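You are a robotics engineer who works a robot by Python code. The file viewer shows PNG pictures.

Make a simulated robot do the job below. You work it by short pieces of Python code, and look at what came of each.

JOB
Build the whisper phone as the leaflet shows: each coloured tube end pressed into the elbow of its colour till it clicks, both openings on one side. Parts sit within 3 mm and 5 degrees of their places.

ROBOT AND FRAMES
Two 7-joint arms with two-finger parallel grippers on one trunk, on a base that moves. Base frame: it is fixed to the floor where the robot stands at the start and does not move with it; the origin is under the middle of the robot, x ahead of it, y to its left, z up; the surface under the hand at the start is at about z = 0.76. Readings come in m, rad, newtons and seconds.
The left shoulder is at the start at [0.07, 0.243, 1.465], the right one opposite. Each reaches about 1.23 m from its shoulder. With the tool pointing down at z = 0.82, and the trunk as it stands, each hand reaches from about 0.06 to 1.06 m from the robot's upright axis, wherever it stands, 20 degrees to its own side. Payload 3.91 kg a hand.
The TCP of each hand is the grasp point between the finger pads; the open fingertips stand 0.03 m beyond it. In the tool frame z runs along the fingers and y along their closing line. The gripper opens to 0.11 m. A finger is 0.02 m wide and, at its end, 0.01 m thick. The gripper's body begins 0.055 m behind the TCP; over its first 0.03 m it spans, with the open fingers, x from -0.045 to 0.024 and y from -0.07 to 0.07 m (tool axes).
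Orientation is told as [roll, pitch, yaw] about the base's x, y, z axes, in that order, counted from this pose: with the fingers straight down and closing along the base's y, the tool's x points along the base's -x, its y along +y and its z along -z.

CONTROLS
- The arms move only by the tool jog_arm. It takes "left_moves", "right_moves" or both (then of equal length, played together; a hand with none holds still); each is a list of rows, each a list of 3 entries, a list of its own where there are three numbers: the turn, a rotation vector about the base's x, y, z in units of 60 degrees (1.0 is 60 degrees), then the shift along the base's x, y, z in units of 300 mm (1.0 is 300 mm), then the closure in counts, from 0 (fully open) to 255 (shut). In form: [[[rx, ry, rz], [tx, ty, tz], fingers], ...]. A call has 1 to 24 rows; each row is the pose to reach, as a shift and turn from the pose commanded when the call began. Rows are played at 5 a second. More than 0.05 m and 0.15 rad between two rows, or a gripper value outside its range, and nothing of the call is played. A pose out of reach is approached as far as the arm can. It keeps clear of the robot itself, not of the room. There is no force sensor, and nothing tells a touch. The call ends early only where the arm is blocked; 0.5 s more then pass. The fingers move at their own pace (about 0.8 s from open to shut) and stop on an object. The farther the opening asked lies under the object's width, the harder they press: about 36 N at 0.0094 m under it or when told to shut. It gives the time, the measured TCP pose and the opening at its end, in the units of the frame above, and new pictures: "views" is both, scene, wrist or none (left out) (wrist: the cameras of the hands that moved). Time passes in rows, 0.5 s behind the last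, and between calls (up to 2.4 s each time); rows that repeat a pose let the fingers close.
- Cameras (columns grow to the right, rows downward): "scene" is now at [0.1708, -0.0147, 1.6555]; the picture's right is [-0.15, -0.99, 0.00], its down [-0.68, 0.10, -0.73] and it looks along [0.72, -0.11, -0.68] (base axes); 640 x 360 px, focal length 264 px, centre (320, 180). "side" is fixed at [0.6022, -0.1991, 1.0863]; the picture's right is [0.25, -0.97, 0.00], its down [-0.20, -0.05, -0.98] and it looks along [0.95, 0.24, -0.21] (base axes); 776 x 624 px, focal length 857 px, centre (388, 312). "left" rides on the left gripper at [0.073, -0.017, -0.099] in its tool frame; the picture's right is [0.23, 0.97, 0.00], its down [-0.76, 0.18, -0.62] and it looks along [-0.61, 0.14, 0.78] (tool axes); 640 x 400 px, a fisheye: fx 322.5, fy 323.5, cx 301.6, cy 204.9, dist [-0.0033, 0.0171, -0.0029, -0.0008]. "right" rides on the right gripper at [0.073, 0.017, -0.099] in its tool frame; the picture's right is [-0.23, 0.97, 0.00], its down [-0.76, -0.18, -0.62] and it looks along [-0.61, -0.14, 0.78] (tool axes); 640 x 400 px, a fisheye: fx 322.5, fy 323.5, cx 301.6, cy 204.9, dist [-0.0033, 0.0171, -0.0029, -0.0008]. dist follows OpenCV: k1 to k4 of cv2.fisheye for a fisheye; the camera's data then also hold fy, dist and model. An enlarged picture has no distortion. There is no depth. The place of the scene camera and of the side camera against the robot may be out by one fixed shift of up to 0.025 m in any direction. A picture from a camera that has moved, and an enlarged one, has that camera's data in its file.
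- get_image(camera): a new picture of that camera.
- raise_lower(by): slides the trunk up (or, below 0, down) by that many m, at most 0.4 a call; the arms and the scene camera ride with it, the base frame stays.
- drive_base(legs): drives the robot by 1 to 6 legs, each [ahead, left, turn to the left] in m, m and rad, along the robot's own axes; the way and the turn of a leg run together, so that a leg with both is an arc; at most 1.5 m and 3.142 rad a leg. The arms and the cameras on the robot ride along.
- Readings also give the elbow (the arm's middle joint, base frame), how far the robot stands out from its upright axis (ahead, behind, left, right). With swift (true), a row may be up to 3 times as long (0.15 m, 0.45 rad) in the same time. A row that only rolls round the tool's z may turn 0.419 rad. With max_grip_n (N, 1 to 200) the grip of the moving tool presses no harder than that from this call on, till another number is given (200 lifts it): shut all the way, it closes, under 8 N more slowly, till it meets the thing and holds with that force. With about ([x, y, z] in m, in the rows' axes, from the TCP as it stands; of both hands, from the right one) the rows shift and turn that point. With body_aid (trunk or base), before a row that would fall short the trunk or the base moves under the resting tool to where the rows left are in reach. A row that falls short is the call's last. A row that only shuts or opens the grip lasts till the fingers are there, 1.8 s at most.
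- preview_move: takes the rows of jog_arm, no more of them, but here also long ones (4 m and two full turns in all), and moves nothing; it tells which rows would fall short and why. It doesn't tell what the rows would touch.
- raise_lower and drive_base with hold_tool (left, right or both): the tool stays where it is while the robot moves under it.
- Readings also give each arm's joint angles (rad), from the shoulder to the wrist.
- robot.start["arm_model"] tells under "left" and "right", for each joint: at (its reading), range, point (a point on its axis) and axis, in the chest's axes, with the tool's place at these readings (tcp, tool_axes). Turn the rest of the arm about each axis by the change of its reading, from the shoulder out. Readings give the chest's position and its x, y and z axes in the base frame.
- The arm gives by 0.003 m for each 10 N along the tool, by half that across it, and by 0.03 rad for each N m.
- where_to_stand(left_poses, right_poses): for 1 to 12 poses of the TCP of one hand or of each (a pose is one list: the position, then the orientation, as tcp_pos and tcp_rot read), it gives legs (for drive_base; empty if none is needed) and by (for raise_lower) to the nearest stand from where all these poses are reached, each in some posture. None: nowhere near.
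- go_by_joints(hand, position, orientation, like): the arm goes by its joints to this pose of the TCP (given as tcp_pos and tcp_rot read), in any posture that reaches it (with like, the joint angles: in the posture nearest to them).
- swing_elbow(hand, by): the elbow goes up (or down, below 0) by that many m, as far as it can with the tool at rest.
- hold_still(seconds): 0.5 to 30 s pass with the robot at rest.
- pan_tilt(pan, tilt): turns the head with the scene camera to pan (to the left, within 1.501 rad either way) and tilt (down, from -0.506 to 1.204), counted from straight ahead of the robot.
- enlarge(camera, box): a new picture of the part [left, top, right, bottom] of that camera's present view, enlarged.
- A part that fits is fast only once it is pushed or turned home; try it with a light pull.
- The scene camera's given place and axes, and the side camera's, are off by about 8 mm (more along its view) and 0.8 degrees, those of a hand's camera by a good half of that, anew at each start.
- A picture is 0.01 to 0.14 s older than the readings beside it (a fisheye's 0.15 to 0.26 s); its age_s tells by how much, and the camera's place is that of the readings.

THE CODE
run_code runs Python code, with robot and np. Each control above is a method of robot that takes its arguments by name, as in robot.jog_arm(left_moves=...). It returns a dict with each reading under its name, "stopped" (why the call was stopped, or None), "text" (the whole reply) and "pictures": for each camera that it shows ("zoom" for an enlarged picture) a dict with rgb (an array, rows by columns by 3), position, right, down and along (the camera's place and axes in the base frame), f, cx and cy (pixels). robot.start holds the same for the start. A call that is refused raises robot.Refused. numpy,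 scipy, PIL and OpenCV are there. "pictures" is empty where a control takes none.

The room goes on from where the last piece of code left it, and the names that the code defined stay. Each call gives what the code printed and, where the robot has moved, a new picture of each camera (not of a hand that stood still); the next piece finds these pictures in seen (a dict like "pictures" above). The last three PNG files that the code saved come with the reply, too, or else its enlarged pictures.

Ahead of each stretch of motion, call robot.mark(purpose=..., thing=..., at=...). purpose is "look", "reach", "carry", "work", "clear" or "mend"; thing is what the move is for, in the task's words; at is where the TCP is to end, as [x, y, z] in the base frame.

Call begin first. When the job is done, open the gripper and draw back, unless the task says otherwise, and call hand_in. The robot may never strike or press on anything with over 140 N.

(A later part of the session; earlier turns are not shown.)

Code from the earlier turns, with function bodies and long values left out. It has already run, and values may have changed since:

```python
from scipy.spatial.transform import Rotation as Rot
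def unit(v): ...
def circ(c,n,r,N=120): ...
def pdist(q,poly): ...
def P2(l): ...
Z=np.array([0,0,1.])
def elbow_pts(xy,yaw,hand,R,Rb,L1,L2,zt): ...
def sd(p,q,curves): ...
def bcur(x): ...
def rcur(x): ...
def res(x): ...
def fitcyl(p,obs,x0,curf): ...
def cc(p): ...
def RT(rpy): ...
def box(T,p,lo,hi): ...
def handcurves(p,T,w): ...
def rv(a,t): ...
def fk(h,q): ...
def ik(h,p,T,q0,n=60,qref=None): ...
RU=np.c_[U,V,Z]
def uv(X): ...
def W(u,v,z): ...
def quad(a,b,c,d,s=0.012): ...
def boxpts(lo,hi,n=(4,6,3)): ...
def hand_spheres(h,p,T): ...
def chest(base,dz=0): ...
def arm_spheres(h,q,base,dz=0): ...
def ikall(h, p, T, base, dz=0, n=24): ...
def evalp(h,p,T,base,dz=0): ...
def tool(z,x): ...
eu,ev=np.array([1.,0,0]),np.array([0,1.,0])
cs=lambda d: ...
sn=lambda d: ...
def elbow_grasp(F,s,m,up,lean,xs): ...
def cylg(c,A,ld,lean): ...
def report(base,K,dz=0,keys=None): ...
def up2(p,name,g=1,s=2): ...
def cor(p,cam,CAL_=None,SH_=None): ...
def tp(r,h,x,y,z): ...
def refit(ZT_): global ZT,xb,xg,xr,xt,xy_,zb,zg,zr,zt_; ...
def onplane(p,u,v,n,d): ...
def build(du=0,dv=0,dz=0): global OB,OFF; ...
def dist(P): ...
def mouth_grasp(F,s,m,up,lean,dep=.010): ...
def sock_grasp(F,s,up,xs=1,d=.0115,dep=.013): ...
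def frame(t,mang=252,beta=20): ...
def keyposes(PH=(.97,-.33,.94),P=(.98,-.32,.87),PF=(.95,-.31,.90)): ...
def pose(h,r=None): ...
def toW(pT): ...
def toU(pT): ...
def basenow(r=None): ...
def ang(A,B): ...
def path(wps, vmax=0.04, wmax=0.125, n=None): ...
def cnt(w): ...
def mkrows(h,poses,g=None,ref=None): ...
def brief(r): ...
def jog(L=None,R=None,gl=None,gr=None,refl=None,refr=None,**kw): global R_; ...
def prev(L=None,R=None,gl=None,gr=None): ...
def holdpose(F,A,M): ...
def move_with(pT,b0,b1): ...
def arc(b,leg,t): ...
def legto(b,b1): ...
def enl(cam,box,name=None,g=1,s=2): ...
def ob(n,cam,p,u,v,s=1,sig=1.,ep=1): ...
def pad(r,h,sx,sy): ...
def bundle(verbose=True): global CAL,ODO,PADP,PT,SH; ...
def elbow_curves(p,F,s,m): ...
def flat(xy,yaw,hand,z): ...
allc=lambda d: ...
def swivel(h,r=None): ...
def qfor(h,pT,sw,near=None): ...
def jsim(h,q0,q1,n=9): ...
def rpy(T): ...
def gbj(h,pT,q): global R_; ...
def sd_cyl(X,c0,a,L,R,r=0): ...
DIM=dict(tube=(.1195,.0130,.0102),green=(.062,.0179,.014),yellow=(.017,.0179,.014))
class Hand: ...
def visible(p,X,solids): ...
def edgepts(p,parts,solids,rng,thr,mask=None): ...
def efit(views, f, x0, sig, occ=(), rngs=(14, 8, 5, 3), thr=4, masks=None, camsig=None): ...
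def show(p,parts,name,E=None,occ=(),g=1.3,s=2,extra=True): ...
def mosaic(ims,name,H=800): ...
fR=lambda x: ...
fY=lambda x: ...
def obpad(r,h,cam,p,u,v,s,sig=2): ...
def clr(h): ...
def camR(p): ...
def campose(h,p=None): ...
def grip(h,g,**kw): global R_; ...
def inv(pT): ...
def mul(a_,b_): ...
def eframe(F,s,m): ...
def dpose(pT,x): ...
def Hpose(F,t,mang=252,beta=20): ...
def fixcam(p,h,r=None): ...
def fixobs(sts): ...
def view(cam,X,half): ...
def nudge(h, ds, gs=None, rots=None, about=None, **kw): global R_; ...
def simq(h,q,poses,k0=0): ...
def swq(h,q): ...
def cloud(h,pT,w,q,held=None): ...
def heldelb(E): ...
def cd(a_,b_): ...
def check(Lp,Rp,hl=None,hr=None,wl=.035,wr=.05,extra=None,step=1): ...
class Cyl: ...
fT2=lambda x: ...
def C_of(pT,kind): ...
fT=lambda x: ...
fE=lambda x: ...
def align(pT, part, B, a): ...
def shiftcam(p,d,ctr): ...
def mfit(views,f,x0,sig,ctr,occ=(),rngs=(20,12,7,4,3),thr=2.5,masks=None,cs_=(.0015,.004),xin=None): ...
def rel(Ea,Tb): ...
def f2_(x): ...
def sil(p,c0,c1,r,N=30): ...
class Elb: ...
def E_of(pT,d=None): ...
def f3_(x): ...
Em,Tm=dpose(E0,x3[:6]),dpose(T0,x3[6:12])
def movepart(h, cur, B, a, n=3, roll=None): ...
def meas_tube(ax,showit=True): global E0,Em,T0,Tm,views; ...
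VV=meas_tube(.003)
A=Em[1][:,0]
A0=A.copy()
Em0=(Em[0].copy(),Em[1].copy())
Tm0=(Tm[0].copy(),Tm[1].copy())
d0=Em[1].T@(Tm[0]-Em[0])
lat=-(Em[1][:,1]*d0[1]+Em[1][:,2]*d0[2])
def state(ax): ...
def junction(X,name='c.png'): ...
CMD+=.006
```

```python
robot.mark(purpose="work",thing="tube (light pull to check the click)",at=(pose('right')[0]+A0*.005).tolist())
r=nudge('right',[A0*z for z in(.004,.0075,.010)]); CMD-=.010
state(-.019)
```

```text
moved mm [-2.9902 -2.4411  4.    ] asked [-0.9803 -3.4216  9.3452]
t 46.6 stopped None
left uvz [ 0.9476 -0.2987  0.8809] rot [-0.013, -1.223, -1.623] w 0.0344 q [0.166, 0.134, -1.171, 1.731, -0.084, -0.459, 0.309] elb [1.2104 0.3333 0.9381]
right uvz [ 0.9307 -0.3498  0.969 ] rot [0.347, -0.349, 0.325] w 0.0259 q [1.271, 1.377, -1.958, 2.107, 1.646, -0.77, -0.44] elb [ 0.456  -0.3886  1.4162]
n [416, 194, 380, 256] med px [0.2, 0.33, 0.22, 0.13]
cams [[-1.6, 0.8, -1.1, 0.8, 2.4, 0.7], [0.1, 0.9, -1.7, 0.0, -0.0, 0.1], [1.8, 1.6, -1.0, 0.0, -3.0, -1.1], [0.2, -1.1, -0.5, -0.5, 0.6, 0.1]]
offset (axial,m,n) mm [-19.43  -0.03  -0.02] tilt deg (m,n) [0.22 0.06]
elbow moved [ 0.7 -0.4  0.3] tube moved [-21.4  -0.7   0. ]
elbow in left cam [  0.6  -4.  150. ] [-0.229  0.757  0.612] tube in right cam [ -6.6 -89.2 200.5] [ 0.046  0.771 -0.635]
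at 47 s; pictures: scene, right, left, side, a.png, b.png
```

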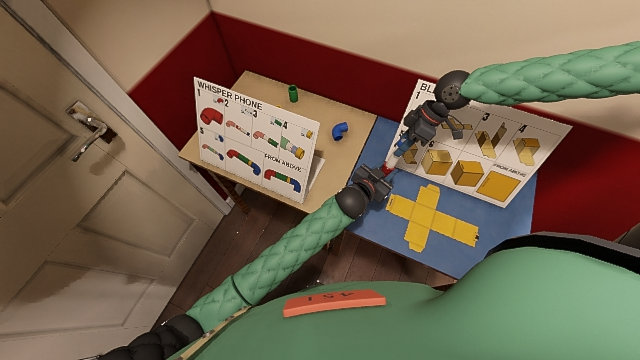

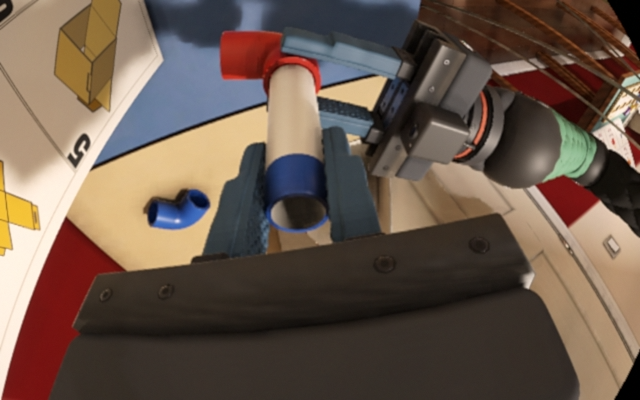

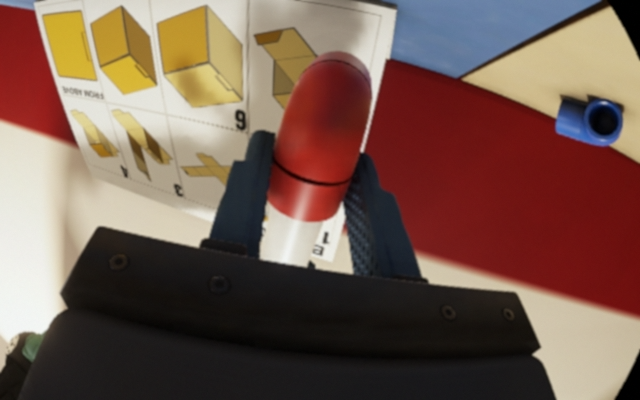

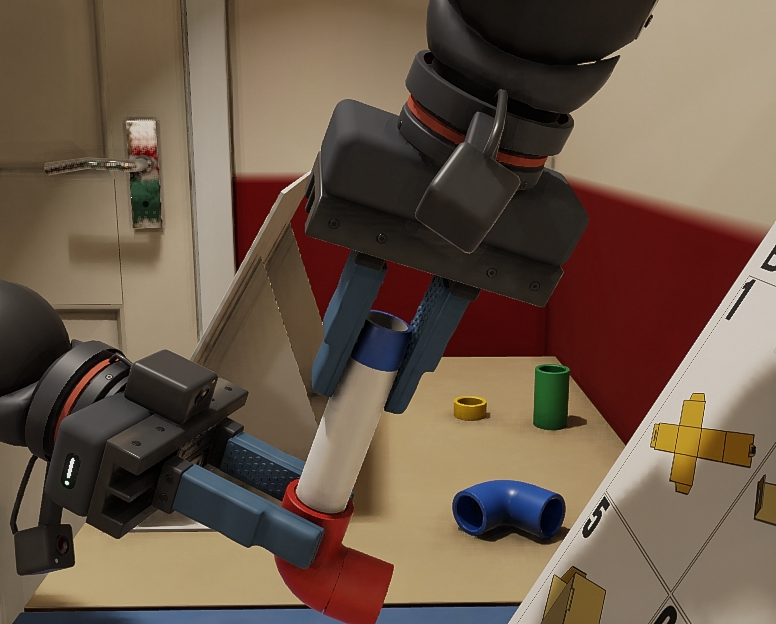

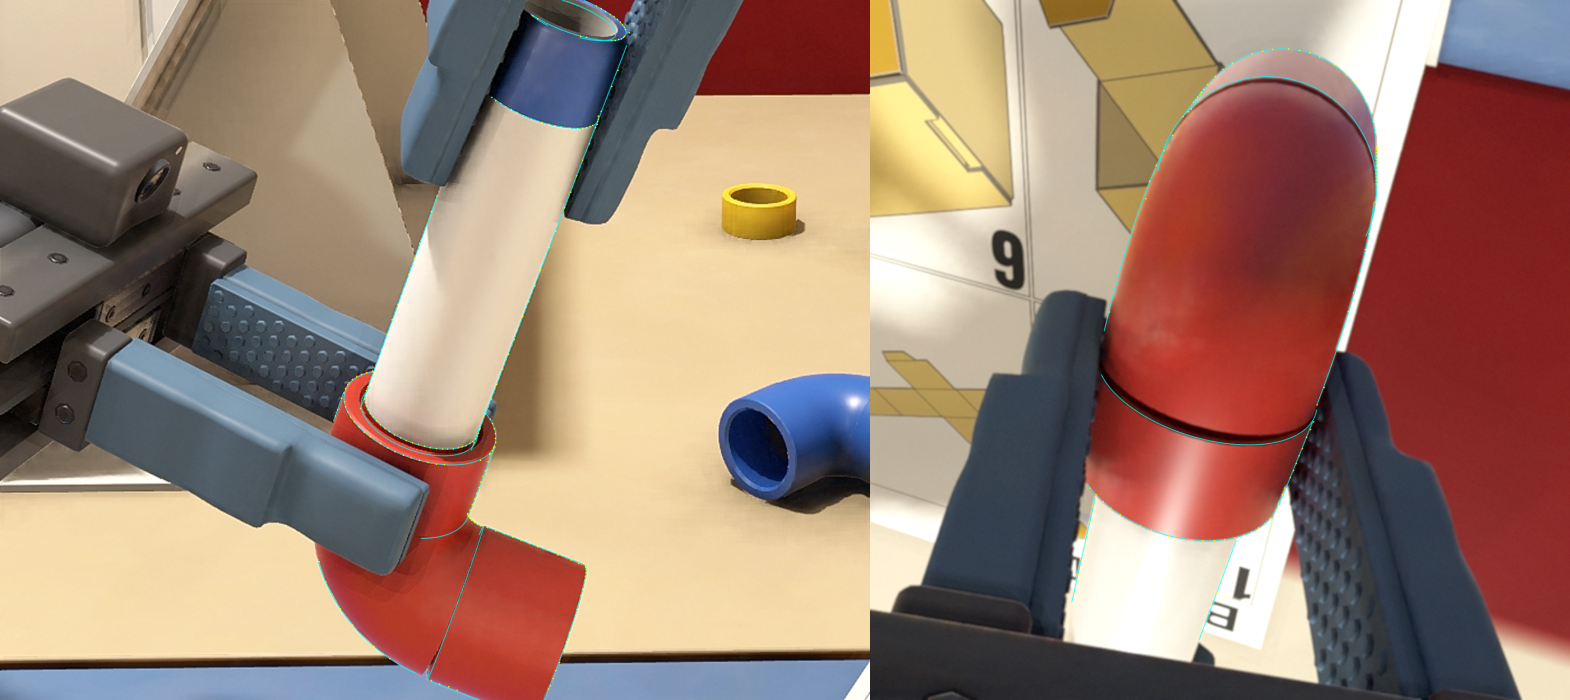

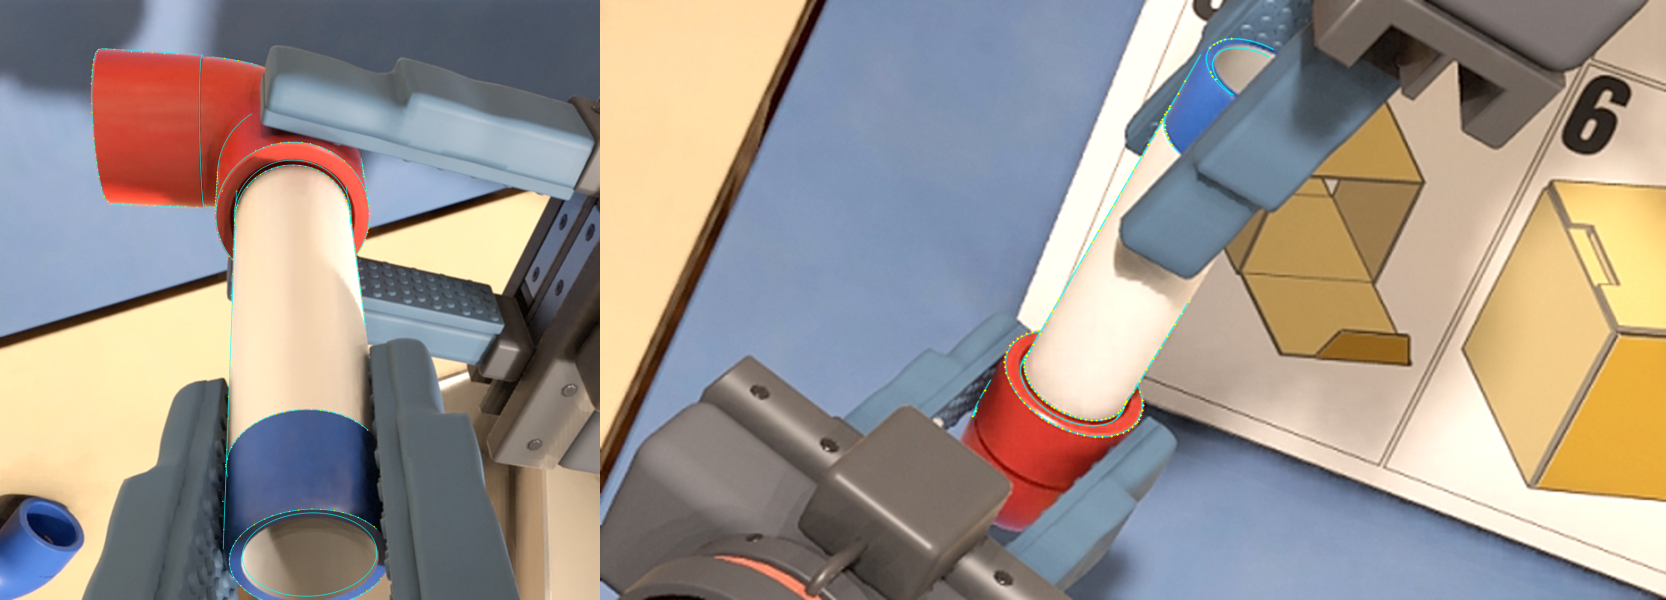

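```python
EmU=toU(Em); AU=EmU[1][:,0]; asmL=mul(inv(pose('left')),Em)
def heldasm(E,R=.0145):
    a_=heldelb(E); return np.vstack([a_[0],E[0]+np.outer(np.linspace(0,.09,8),E[1][:,0])]),np.r_[a_[1],np.full(8,R)]
gB=np.array([1.401,-.5285,.7595]); zg_=-Z*cs(12)-ev*sn(12); Gg=(gB+Z*(.0625-.0135)-zg_*(.03-.0135),tool(zg_,ev)); preG=(Gg[0]+Z*.05+ev*.004,Gg[1]); print(Gg[0])
cR=toU(pose('right')); rl=(cR[0]-AU*.003,cR[1]); o1=(cR[0]+AU*.058,cR[1])
m1=(np.array([1.08,-.42,1.0]),tool([.2,.1,-1],[cs(150),sn(150),0])); m2=(np.array([1.28,-.47,.92]),tool([.03,-.15,-1],[cs(100),sn(100),0]))
pr_=[rl]+path([rl,o1,m1,m2,preG],vmax=.04,wmax=.13); print(len(pr_))
check(None,pr_,hl=heldasm(asmL),wr=.05); check(None,[Gg],wr=.05)
```

```text
[ 1.401  -0.5251  0.8246]
20
0 [ 0.948 -0.299  0.881] [ 0.931 -0.349  0.966] LR 5 Lroom 54 Rroom 90 sw 18 111 mg 0.52 0.43 q6L -0.46 
1 [ 0.948 -0.299  0.881] [ 0.928 -0.354  0.985] LR 5 Lroom 54 Rroom 94 sw 18 110 mg 0.52 0.42 q6L -0.46 
2 [ 0.948 -0.299  0.881] [ 0.925 -0.368  1.023] LR 21 Lroom 54 Rroom 101 sw 18 108 mg 0.52 0.40 q6L -0.46 
3 [ 0.948 -0.299  0.881] [ 0.951 -0.387  1.02 ] LR 20 Lroom 54 Rroom 88 sw 18 107 mg 0.52 0.43 q6L -0.46 
4 [ 0.948 -0.299  0.881] [ 0.983 -0.397  1.016] LR 43 Lroom 54 Rroom 82 sw 18 106 mg 0.52 0.45 q6L -0.46 
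5 [ 0.948 -0.299  0.881] [ 1.013 -0.404  1.012] LR 73 Lroom 54 Rroom 81 sw 18 105 mg 0.52 0.47 q6L -0.46 
6 [ 0.948 -0.299  0.881] [ 1.042 -0.411  1.007] LR 101 Lroom 54 Rroom 80 sw 18 105 mg 0.52 0.50 q6L -0.46 
7 [ 0.948 -0.299  0.881] [ 1.068 -0.417  1.002] LR 106 Lroom 54 Rroom 69 sw 18 104 mg 0.52 0.53 q6L -0.46 
8 [ 0.948 -0.299  0.881] [ 1.09  -0.423  0.998] LR 117 Lroom 54 Rroom 61 sw 18 104 mg 0.52 0.56 q6L -0.46 
9 [ 0.948 -0.299  0.881] [ 1.113 -0.429  0.991] LR 132 Lroom 54 Rroom 54 sw 18 104 mg 0.52 0.59 q6L -0.46 
10 [ 0.948 -0.299  0.881] [ 1.136 -0.434  0.983] LR 152 Lroom 54 Rroom 49 sw 18 103 mg 0.52 0.63 q6L -0.46 
11 [ 0.948 -0.299  0.881] [ 1.161 -0.44   0.973] LR 164 Lroom 54 Rroom 46 sw 18 103 mg 0.52 0.67 q6L -0.46 
12 [ 0.948 -0.299  0.881] [ 1.188 -0.446  0.96 ] LR 181 Lroom 54 Rroom 44 sw 18 103 mg 0.52 0.68 q6L -0.46 
13 [ 0.948 -0.299  0.881] [ 1.22  -0.453  0.946] LR 206 Lroom 54 Rroom 46 sw 18 102 mg 0.52 0.69 q6L -0.46 
14 [ 0.948 -0.299  0.881] [ 1.255 -0.463  0.93 ] LR 219 Lroom 54 Rroom 51 sw 18 102 mg 0.52 0.70 q6L -0.46 
15 [ 0.948 -0.299  0.881] [ 1.291 -0.474  0.916] LR 223 Lroom 54 Rroom 59 sw 18 101 mg 0.52 0.71 q6L -0.46 
16 [ 0.948 -0.299  0.881] [ 1.326 -0.487  0.902] LR 225 Lroom 54 Rroom 62 sw 18 101 mg 0.52 0.72 q6L -0.46 
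17 [ 0.948 -0.299  0.881] [ 1.361 -0.503  0.889] LR 227 Lroom 54 Rroom 50 sw 18 100 mg 0.52 0.73 q6L -0.46 
18 [ 0.948 -0.299  0.881] [ 1.389 -0.515  0.879] LR 227 Lroom 54 Rroom 40 sw 18 100 mg 0.52 0.74 q6L -0.46 
19 [ 0.948 -0.299  0.881] [ 1.401 -0.521  0.875] LR 227 Lroom 54 Rroom 35 sw 18 100 mg 0.52 0.75 q6L -0.46 
0 [ 0.948 -0.299  0.881] [ 1.401 -0.525  0.825] LR 222 Lroom 61 Rroom 31 sw 18 97 mg 0.52 0.74 q6L -0.46
at 47 s; pictures: none, as the robot has not moved
```

```python
o1=(cR[0]+AU*.068,cR[1]); m1=(np.array([1.08,-.42,1.005]),m1[1])
pr_=[rl,rl]+path([rl,o1,m1,m2,preG],vmax=.04,wmax=.13); print(len(pr_))
robot.mark(purpose="reach",thing="green sleeve",at=toW(Gg)[0].tolist())
r=jog(R=[toW(x) for x in pr_],gr=[255]+[cnt(.054)]*(len(pr_)-1)); clr('right')
```

```text
22
right err mm [-1.354   0.4176  2.3606] deg [ 0.26 -0.62  0.3 ]
t 51.9 stopped None
left uvz [ 0.9464 -0.2971  0.8791] rot [-0.001, -1.223, -1.639] w 0.0344 q [0.161, 0.129, -1.173, 1.731, -0.096, -0.466, 0.305] elb [1.207  0.3337 0.9349]
right uvz [ 1.3996 -0.5207  0.877 ] rot [0.011, -0.205, -1.32] w 0.0537 q [1.257, 0.401, -1.829, 1.134, 1.211, -1.098, 1.642] elb [ 0.9508 -0.423   1.3   ]
right clear arm 0.068 hand 0.035 swivel 100 chest z 1.4651
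at 52 s; pictures: scene, right, side
```

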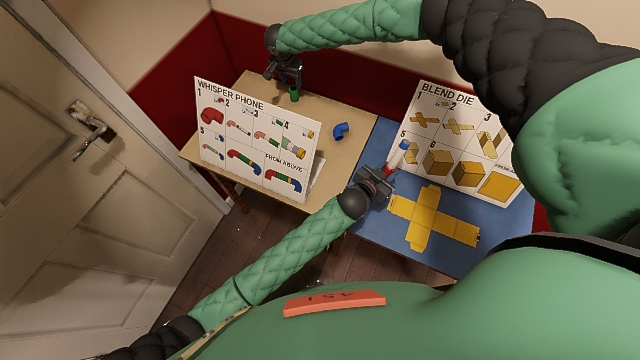

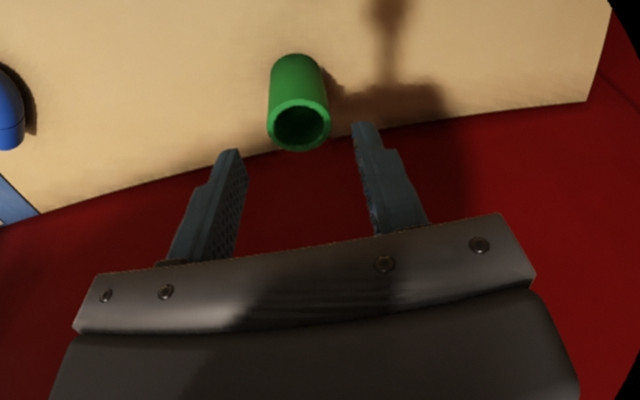

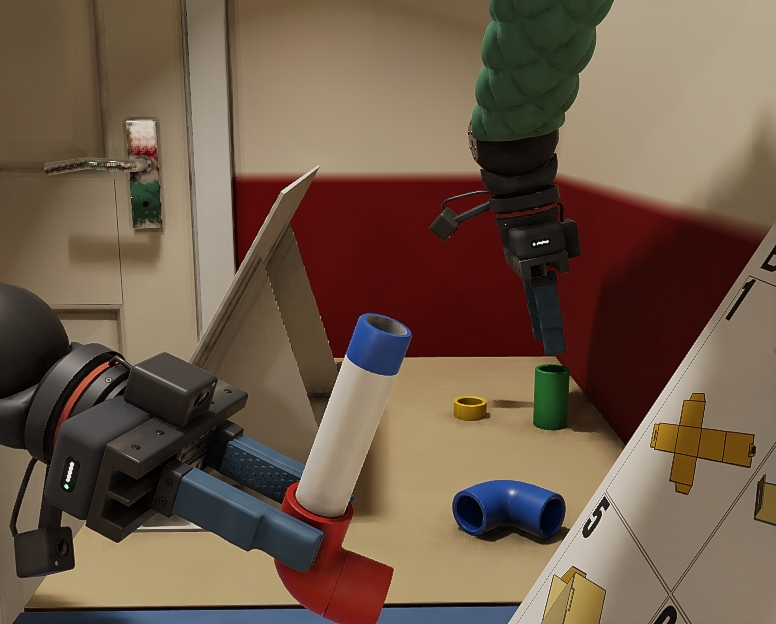

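```python
DIM['green']=(.0625,.0181,.0141); DIM['yellow']=(.0172,.0181,.0141)
gW=RU@gB; vr=view('right',gW+Z*.04,.045); vs=view('side',gW+Z*.05,.07); occ=[Hand('left'),Hand('right')]
fG=lambda x:[Cyl(x[:3],Z,'green',(x[3],x[4],.0141))]
xG,E=efit([vr,vs],fG,[*gW,.0625,.0181],[.003,.003,.001,.001,.0003],occ,rngs=(24,14,8,5,3),thr=2.5); print(uv(xG[:3]),xG[3:])
mosaic([show(vr,fG(xG)+occ[1:],None,E[0]),show(vs,fG(xG)+occ[1:],None,E[1])],'a.png',700)
```

```text
fit [ 1.4884 -0.1693  0.7597  0.0639  0.018 ] n [160, 110] med 0.54
[ 1.4014 -0.5293  0.7597] [0.0639 0.018 ]
at 52 s; pictures: a.png
```

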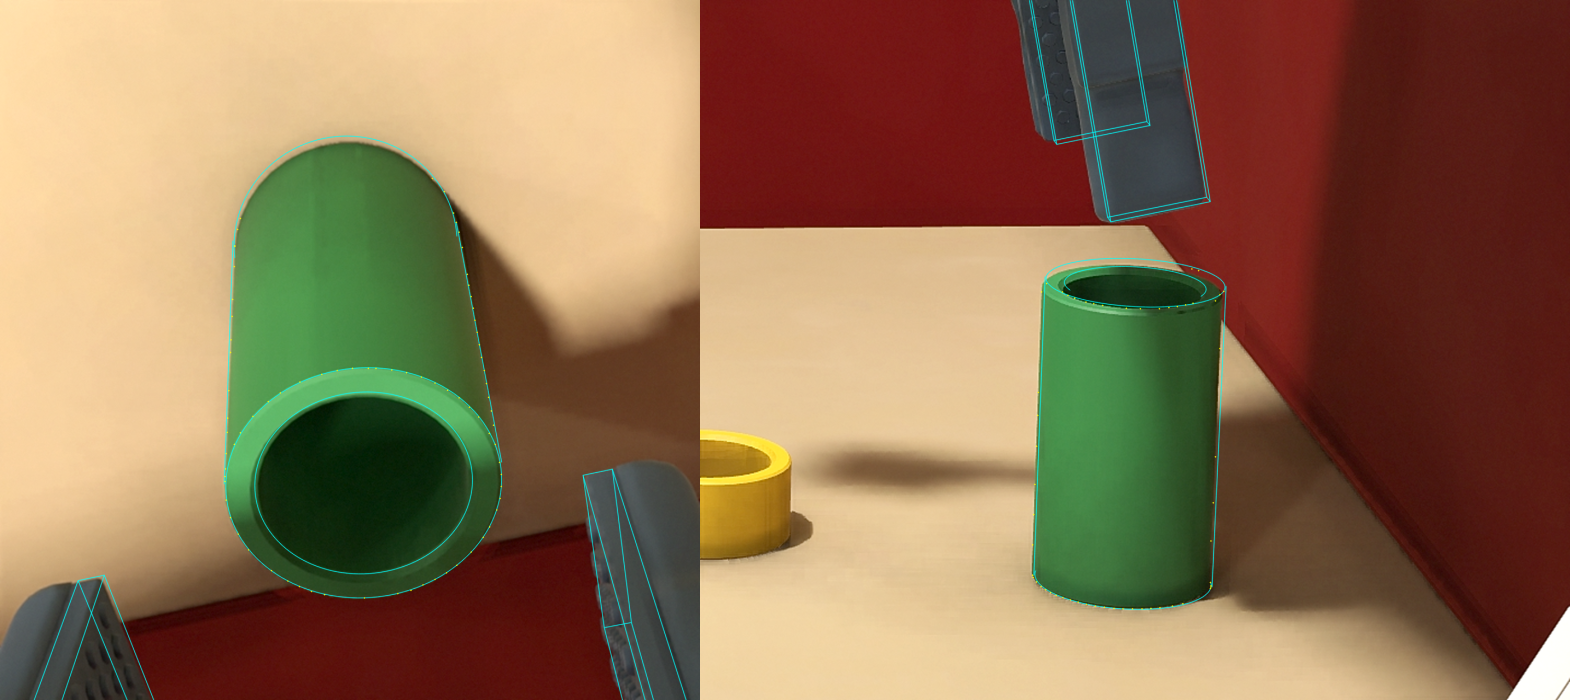

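```python
DIM['green']=(.0628,.0181,.0141)
gB=np.array([1.4012,-.5285,.7600]); Gg=(gB+Z*(.0628-.0135)-zg_*(.03-.0135),tool(zg_,ev))
pp=path([pose('right'),toW(Gg)],vmax=.018)
r=jog(R=pp+[pp[-1]],gr=[cnt(.050)]*len(pp)+[255]); clr('right')
greenR=mul(inv(Gg),(gB,np.eye(3)))
def inhand(partR,kind,half,zc):
    T0=mul(pose('right'),partR); vr=view('right',T0[0]+T0[1][:,2]*zc,half); occ=[Hand('right')]
    f=lambda x:[C_of(dpose(T0,x),kind)]; x,E=efit([vr],f,np.zeros(6),[.002]*3+[.01,.01,.01],occ,rngs=(20,12,7,4,3),thr=2.5); show(vr,f(x)+occ,'a.png',E[0],s=1)
    o=mul(inv(pose('right')),dpose(T0,x)); print(partR[0],partR[1][:,2],'->',o[0],o[1][:,2]); return o
greenR=inhand(greenR,'green',.045,.04)
```

```text
right err mm [ 1.7793 -0.3456 -1.9394] deg [-0.09  0.22 -0.22]
t 54.3 stopped None
left uvz [ 0.9468 -0.2971  0.879 ] rot [0.0, -1.22, -1.637] w 0.0344 q [0.161, 0.129, -1.173, 1.731, -0.096, -0.466, 0.305] elb [1.2105 0.332  0.9354]
right uvz [ 1.403  -0.5254  0.8235] rot [-0.004, -0.211, -1.326] w 0.0345 q [1.199, 0.34, -1.84, 1.002, 1.213, -1.051, 1.604] elb [ 0.9731 -0.4005  1.2667]
right clear arm 0.065 hand 0.031 swivel 101 chest z 1.465
fit [ 0.0002  0.0002  0.0001  0.0198 -0.002  -0.    ] n [162] med 0.27
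[0.0103 0.     0.0647] [-0.2079  0.     -0.9781] -> [0.0103 0.0003 0.0646] [-0.2262 -0.0067 -0.9741]
at 54 s; pictures: scene, right, side, a.png
```

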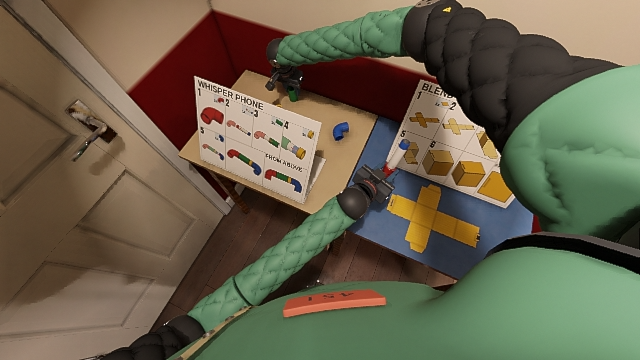

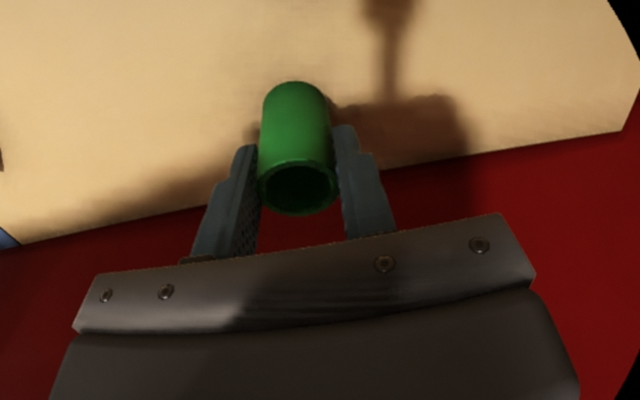

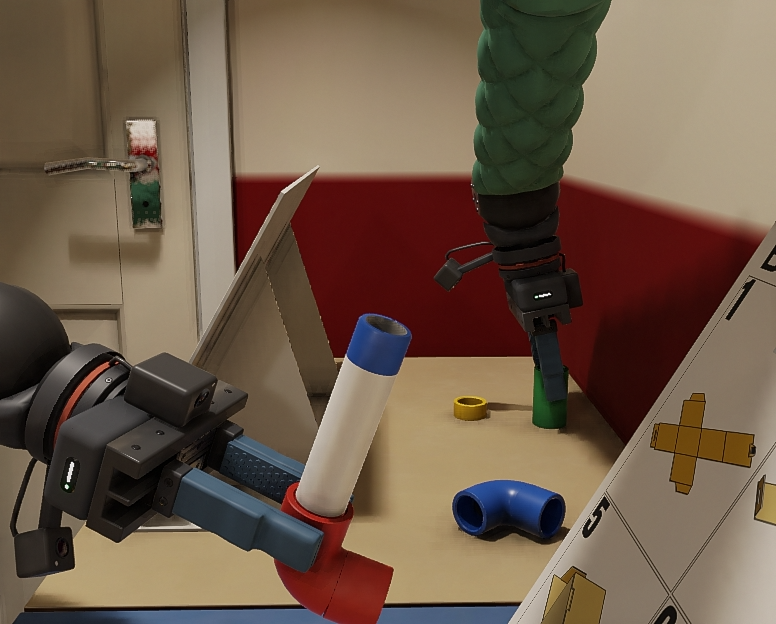

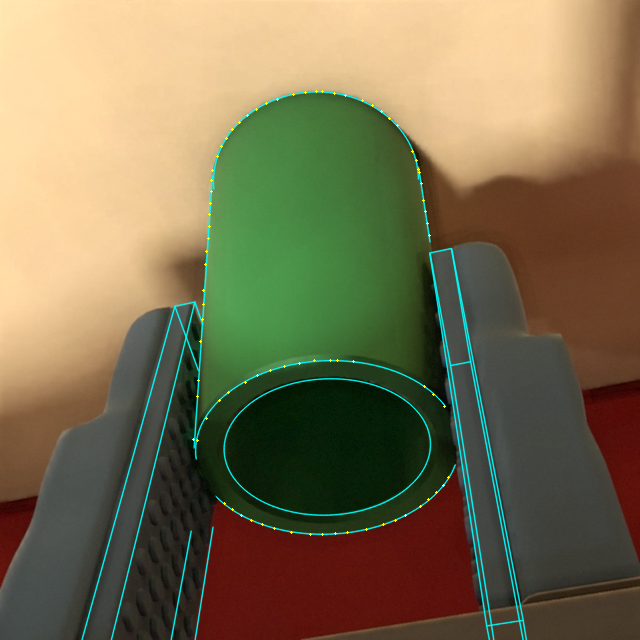

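```python
DEP=.01944; TOP=DIM['tube'][0]-DEP
def asm(E,extra=()):
    A=E[1][:,0]; return [E_of(E),Cyl(E[0]-A*DEP,A,'tube')]+[Cyl(E[0]+A*z,A,k) for k,z in extra]
E0=Em; A=E0[1][:,0]; ctr=E0[0]+A*.04
views=[view('side',ctr,.095),view('left',E0[0]-A*.01+E0[1][:,1]*.01,.055),view('scene',ctr,.07)]; occ=[Hand('left')]
f=lambda x:asm(dpose(E0,x)); x,VV,E,cov,xa=mfit(views,f,np.zeros(6),[.002]*3+[.02]*3,ctr,occ); Em=dpose(E0,x); print(x)
EmU=toU(Em); AU=EmU[1][:,0]; asmL=mul(inv(pose('left')),Em); print(EmU[0],AU)
cR=toU(pose('right')); y20=(cR[0],rv(Z,np.radians(15))@cR[1])
so=align(y20,greenR,EmU[0]+AU*(TOP+.011),AU); v3=align(y20,greenR,EmU[0]+AU*(TOP+.028)+np.array([.02,0,0]),AU)
v1=(cR[0]+np.array([-.01,.012,.05]),cR[1]); v2=(np.array([1.18,-.45,1.0]),tool([.03,-.05,-1],[cs(98),sn(98),0]))
pr_=path([cR,v1,v2,v3,so],vmax=.042); print(len(pr_))
hg=(np.array([greenR[0]+greenR[1][:,2]*z for z in np.linspace(.015,.05,4)]),np.full(4,.019))
check(None,pr_,hl=heldasm(asmL),hr=hg,wr=.035); check(None,[align(y20,greenR,EmU[0],AU)],wr=.035)
print([(EmU[1].T@(mul(x,greenR)[0]-EmU[0])-[TOP,0,0]).round(3).tolist() for x in pr_[-5:]])
```

```text
n [477, 156, 382] med px [0.17, 0.34, 0.14]
cams [[-1.0, 1.1, -0.0, 0.4, 1.9, 0.4], [0.9, -0.0, -0.2, -0.7, -1.5, -0.4], [0.2, -1.2, 0.5, 0.1, -0.2, 0.1]]
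[-0.0002  0.0002 -0.0005  0.0041 -0.0066 -0.0021]
[ 0.9409 -0.3186  0.8849] [-0.101  -0.3335  0.9373]
16
0 [ 0.947 -0.297  0.879] [ 1.401 -0.521  0.843] LR 212 Lroom 54 Rroom 15 sw 18 101 mg 0.52 0.73 q6L -0.46 
1 [ 0.947 -0.297  0.879] [ 1.389 -0.511  0.881] LR 232 Lroom 54 Rroom 46 sw 18 101 mg 0.52 0.73 q6L -0.46 
2 [ 0.947 -0.297  0.879] [ 1.364 -0.499  0.911] LR 244 Lroom 54 Rroom 55 sw 18 101 mg 0.52 0.73 q6L -0.46 
3 [ 0.947 -0.297  0.879] [ 1.332 -0.489  0.934] LR 250 Lroom 54 Rroom 63 sw 18 101 mg 0.52 0.72 q6L -0.46 
4 [ 0.947 -0.297  0.879] [ 1.297 -0.48   0.953] LR 252 Lroom 54 Rroom 54 sw 18 101 mg 0.52 0.72 q6L -0.46 
5 [ 0.947 -0.297  0.879] [ 1.26  -0.471  0.969] LR 251 Lroom 54 Rroom 47 sw 18 101 mg 0.52 0.72 q6L -0.46 
6 [ 0.947 -0.297  0.879] [ 1.223 -0.462  0.983] LR 239 Lroom 54 Rroom 43 sw 18 101 mg 0.52 0.72 q6L -0.46 
7 [ 0.947 -0.297  0.879] [ 1.186 -0.452  0.998] LR 211 Lroom 54 Rroom 43 sw 18 101 mg 0.52 0.72 q6L -0.46 
8 [ 0.947 -0.297  0.879] [ 1.149 -0.441  1.012] LR 183 Lroom 54 Rroom 46 sw 18 101 mg 0.52 0.65 q6L -0.46 
9 [ 0.947 -0.297  0.879] [ 1.112 -0.43   1.026] LR 158 Lroom 54 Rroom 53 sw 18 101 mg 0.52 0.57 q6L -0.46 
10 [ 0.947 -0.297  0.879] [ 1.075 -0.419  1.039] LR 125 Lroom 54 Rroom 64 sw 18 101 mg 0.52 0.50 q6L -0.46 
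11 [ 0.947 -0.297  0.879] [ 1.038 -0.408  1.051] LR 92 Lroom 54 Rroom 80 sw 18 101 mg 0.52 0.43 q6L -0.46 
12 [ 0.947 -0.297  0.879] [ 1.    -0.397  1.061] LR 59 Lroom 54 Rroom 99 sw 18 101 mg 0.52 0.37 q6L -0.46 
13 [ 0.947 -0.297  0.879] [ 0.961 -0.385  1.067] LR 32 Lroom 54 Rroom 122 sw 18 102 mg 0.52 0.31 q6L -0.46 
14 [ 0.947 -0.297  0.879] [ 0.931 -0.376  1.063] LR 15 Lroom 54 Rroom 132 sw 18 103 mg 0.52 0.28 q6L -0.46 
15 [ 0.947 -0.297  0.879] [ 0.922 -0.374  1.052] LR 4 Lroom 54 Rroom 129 sw 18 104 mg 0.52 0.28 q6L -0.46 
0 [ 0.947 -0.297  0.879] [ 0.933 -0.336  0.947] LR 35 Lroom 59 Rroom 111 sw 18 110 mg 0.52 0.34 q6L -0.46 
[[0.01, 0.024, 0.117], [0.019, 0.012, 0.08], [0.025, 0.002, 0.041], [0.021, -0.002, 0.01], [0.011, 0.0, 0.0]]
at 54 s; pictures: 177_zoom.png, 179_zoom.png, 181_zoom.png
```

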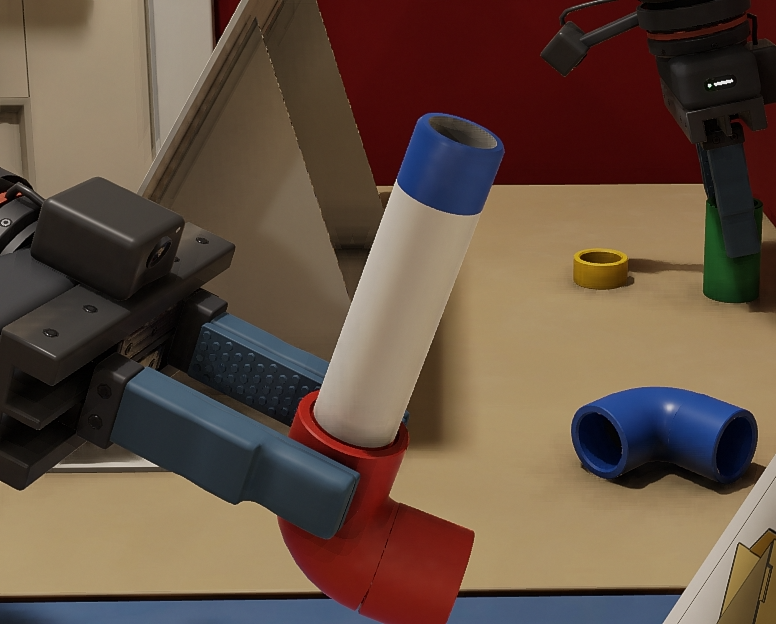

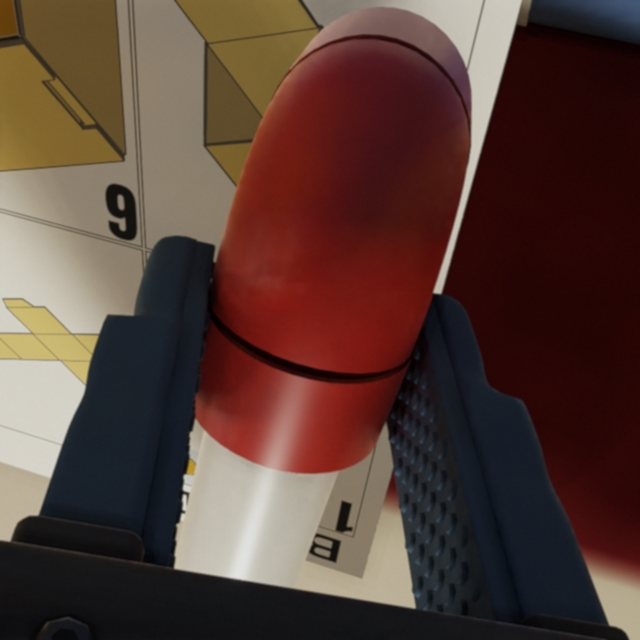

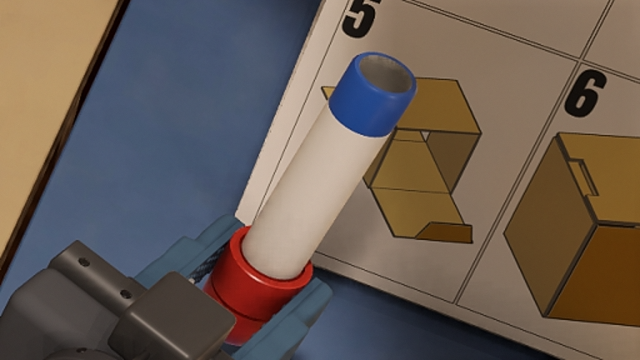

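```python
robot.mark(purpose="carry",thing="green sleeve (onto the tube)",at=toW(align(y20,greenR,EmU[0],AU))[0].tolist())
pr_=path([cR,v1,v2,v3,so],vmax=.038)
r=jog(R=[toW(x) for x in pr_]); clr('right')
def meas_slide(kind,guess,others=(),tag=True,zc=None):
    global Em,Sm
    E0=Em; S0_=guess; A=E0[1][:,0]; L=DIM[kind][0]; ctr=S0_[0] if zc is None else E0[0]+A*zc
    views=[view('side',ctr-A*.02,.085),view('right',ctr,.065),view('scene',ctr-A*.02,.08)]; occ=[Hand('left'),Hand('right')]
    f=lambda x:asm(dpose(E0,x[:6]),others)+[C_of(dpose(S0_,x[6:]),kind)]
    x,VV,E,cov,xa=mfit(views,f,np.zeros(12),[.001]*3+[.01]*3+[.003]*3+[.02]*3,ctr,occ,cs_=(.002,.004),rngs=(30,20,12,7,4,3)); Em,Sm=dpose(E0,x[:6]),dpose(S0_,x[6:])
    rel((Em[0]+Em[1][:,0]*TOP,Em[1]),Sm); mosaic([show(VV[i],f(x),None,E[i],occ) for i in(0,1)],'a.png',800); show(VV[2],f(x),'b.png',E[2],occ)
```

```text
right err mm [-0.3008 -1.9041  0.7359] deg [ 0.03 -0.14 -0.19]
t 58.3 stopped None
left uvz [ 0.9463 -0.2977  0.8781] rot [-0.002, -1.22, -1.637] w 0.0344 q [0.164, 0.134, -1.173, 1.726, -0.087, -0.457, 0.307] elb [1.2143 0.331  0.9368]
right uvz [ 0.9217 -0.3755  1.0532] rot [0.18, 0.077, -1.082] w 0.0345 q [1.325, 1.445, -1.827, 2.253, 1.333, -1.051, 1.328] elb [ 0.4277 -0.3729  1.4323]
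right clear arm 0.146 hand 0.128 swivel 103 chest z 1.4668
at 58 s; pictures: scene, right, side
```

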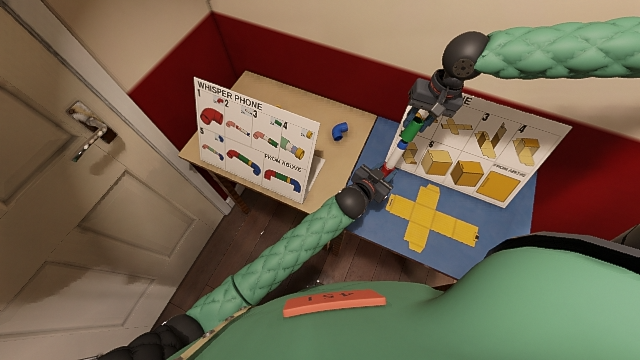

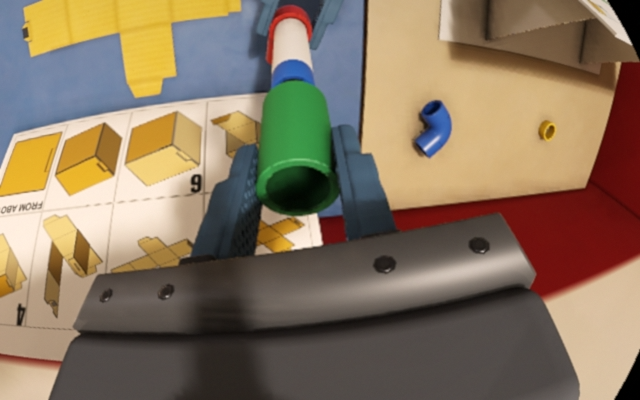

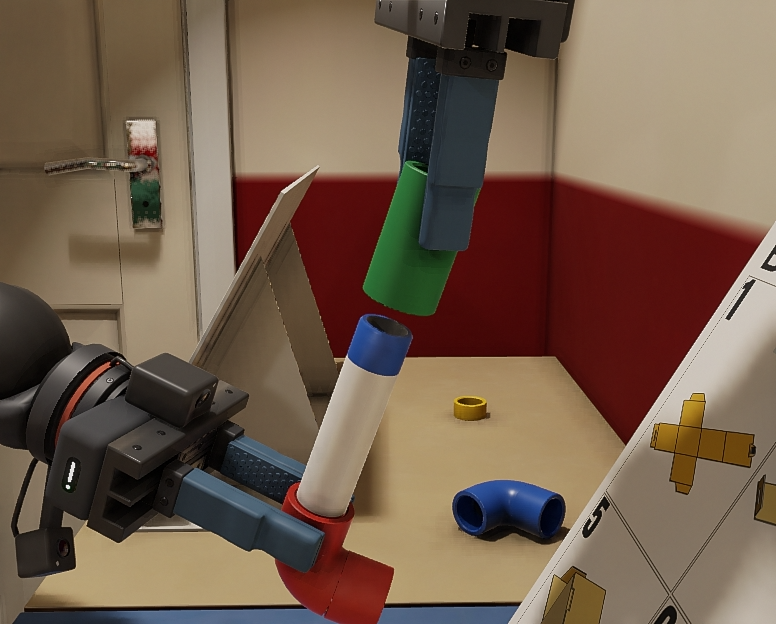

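```python
meas_slide('green',mul(pose('right'),greenR))
```

```text
n [466, 520, 469] med px [0.19, 0.32, 0.22]
cams [[-1.1, 0.9, -0.4, 3.9, 2.0, 0.8], [0.6, -0.0, 0.8, -3.9, -2.2, 0.2], [-0.2, -0.4, 1.5, 0.3, 0.1, 0.0]]
offset (axial,m,n) mm [13.69  0.68  0.74] tilt deg (m,n) [-0.64 -0.51]
at 58 s; pictures: a.png, b.png
```

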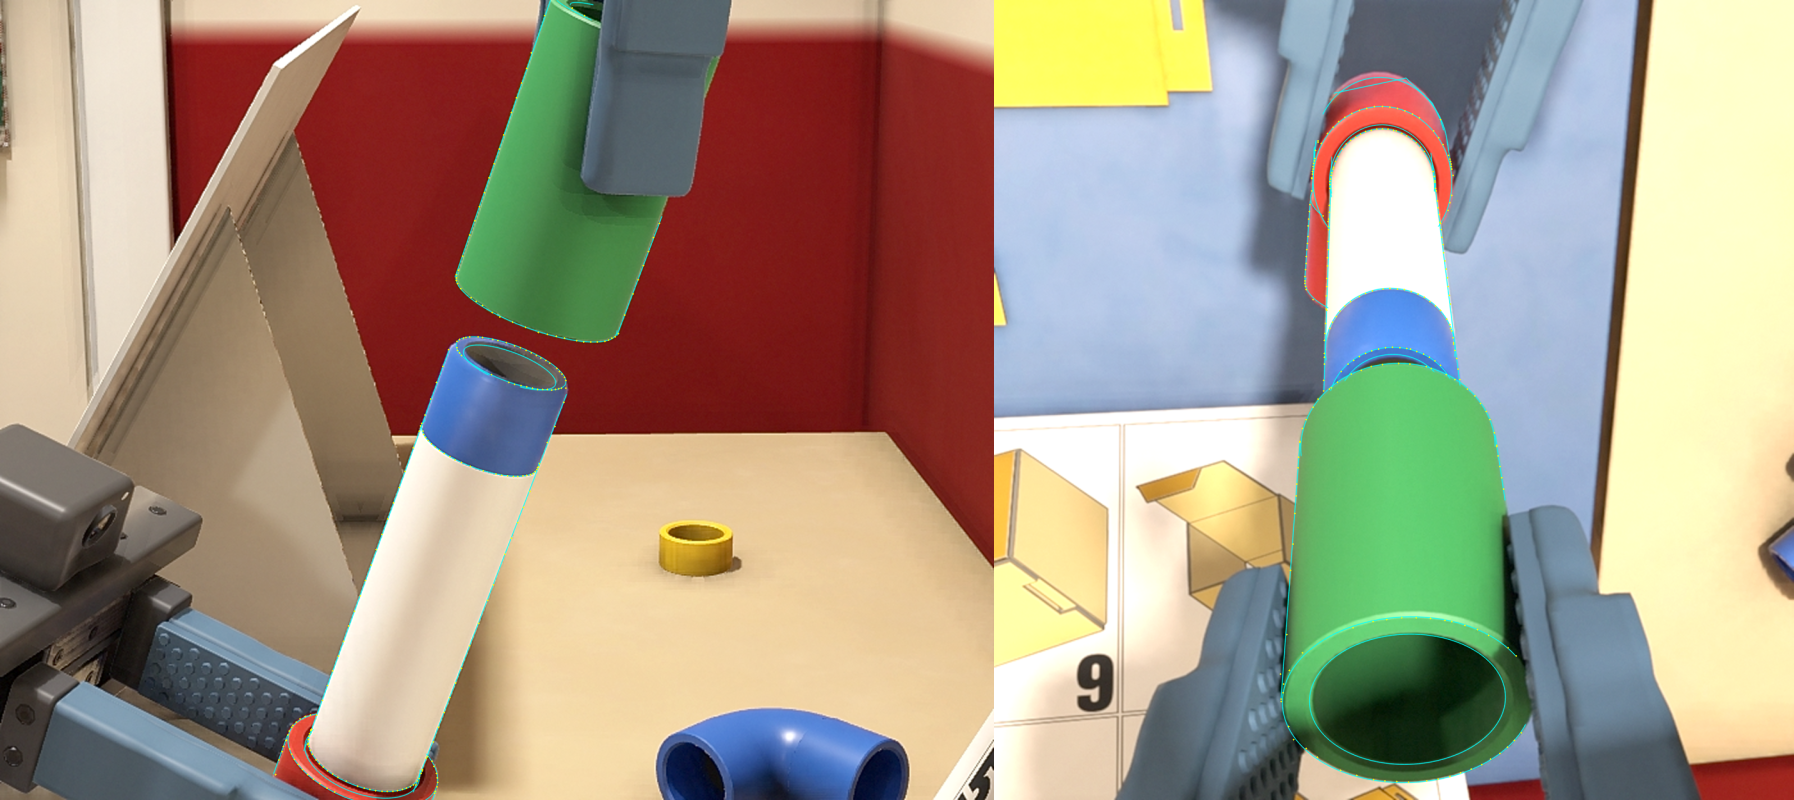

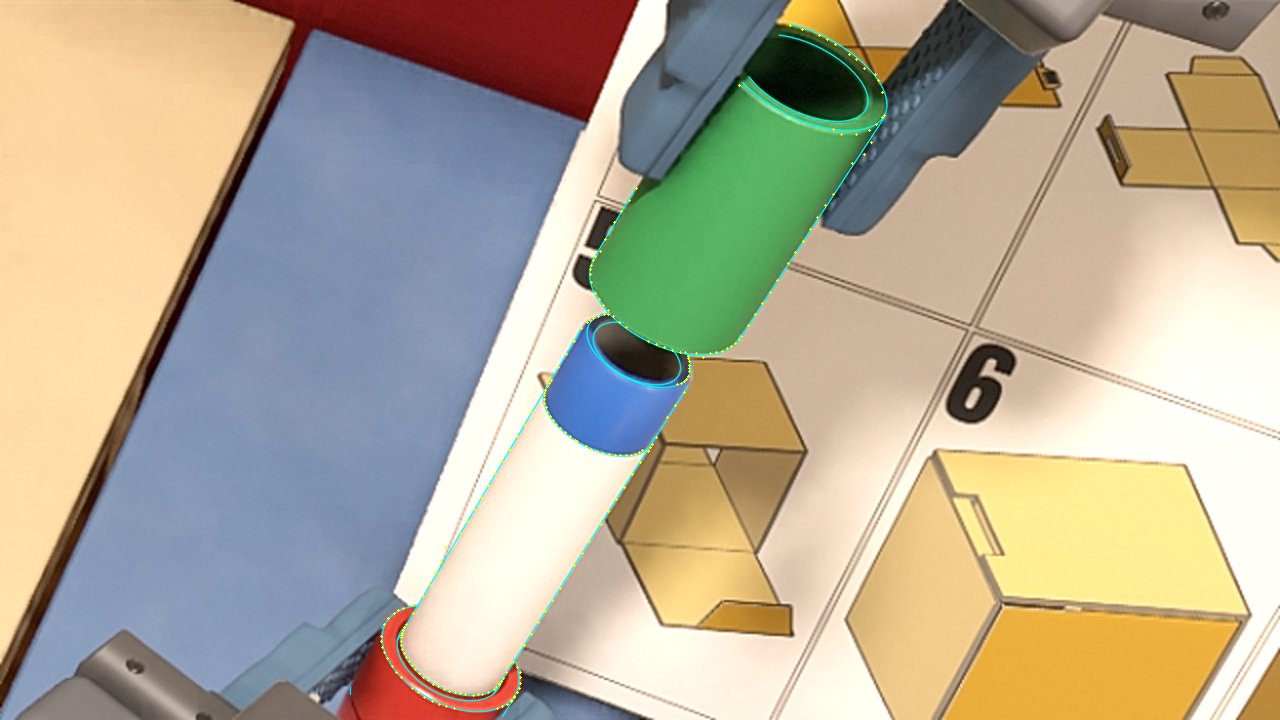

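```python
def slide(h,cur,F,A,zs,nal=2):
    ax=np.cross(cur[1][:,2],A); w=ax/max(np.linalg.norm(ax),1e-12)*np.arcsin(min(1,np.linalg.norm(ax))); p=pose(h)[0]; ds=[];ws=[]
    z0=(cur[0]-F)@A; lat=cur[0]-F-A*z0
    for i,z in enumerate(zs):
        f=min(1,(i+1)/nal); ds.append(F+A*z+lat*(1-f)+Rot.from_rotvec(w*f).apply(p-cur[0])-p); ws.append(w*f)
    return nudge(h,ds,rots=ws)
A=Em[1][:,0]
r=slide('right',Sm,Em[0],A,TOP+np.array([.008,.003,-.001,-.007,-.014]))
meas_slide('green',(Em[0]+A*(TOP-.014),tool(A,Em[1][:,1])))
```

```text
moved mm [  3.4272  11.0984 -26.3   ] asked [  2.6176   9.2991 -25.8775]
t 59.9 stopped None
left uvz [ 0.9459 -0.2974  0.8784] rot [0.002, -1.223, -1.639] w 0.0344 q [0.164, 0.134, -1.173, 1.726, -0.089, -0.456, 0.307] elb [1.2091 0.3352 0.9365]
right uvz [ 0.9251 -0.3644  1.0269] rot [0.171, 0.082, -1.073] w 0.0345 q [1.286, 1.415, -1.841, 2.243, 1.288, -1.025, 1.356] elb [ 0.4409 -0.3828  1.4241]
n [466, 399, 418] med px [0.17, 0.33, 0.28]
cams [[-0.6, 0.8, -1.0, 2.7, 2.2, 0.4], [0.3, -0.5, 0.5, -2.2, -1.5, -0.2], [0.2, -0.2, 1.8, 1.3, -0.1, -0.0]]
offset (axial,m,n) mm [-14.49  -0.44   0.12] tilt deg (m,n) [-0.66  0.32]
at 60 s; pictures: scene, right, side, a.png, b.png
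```

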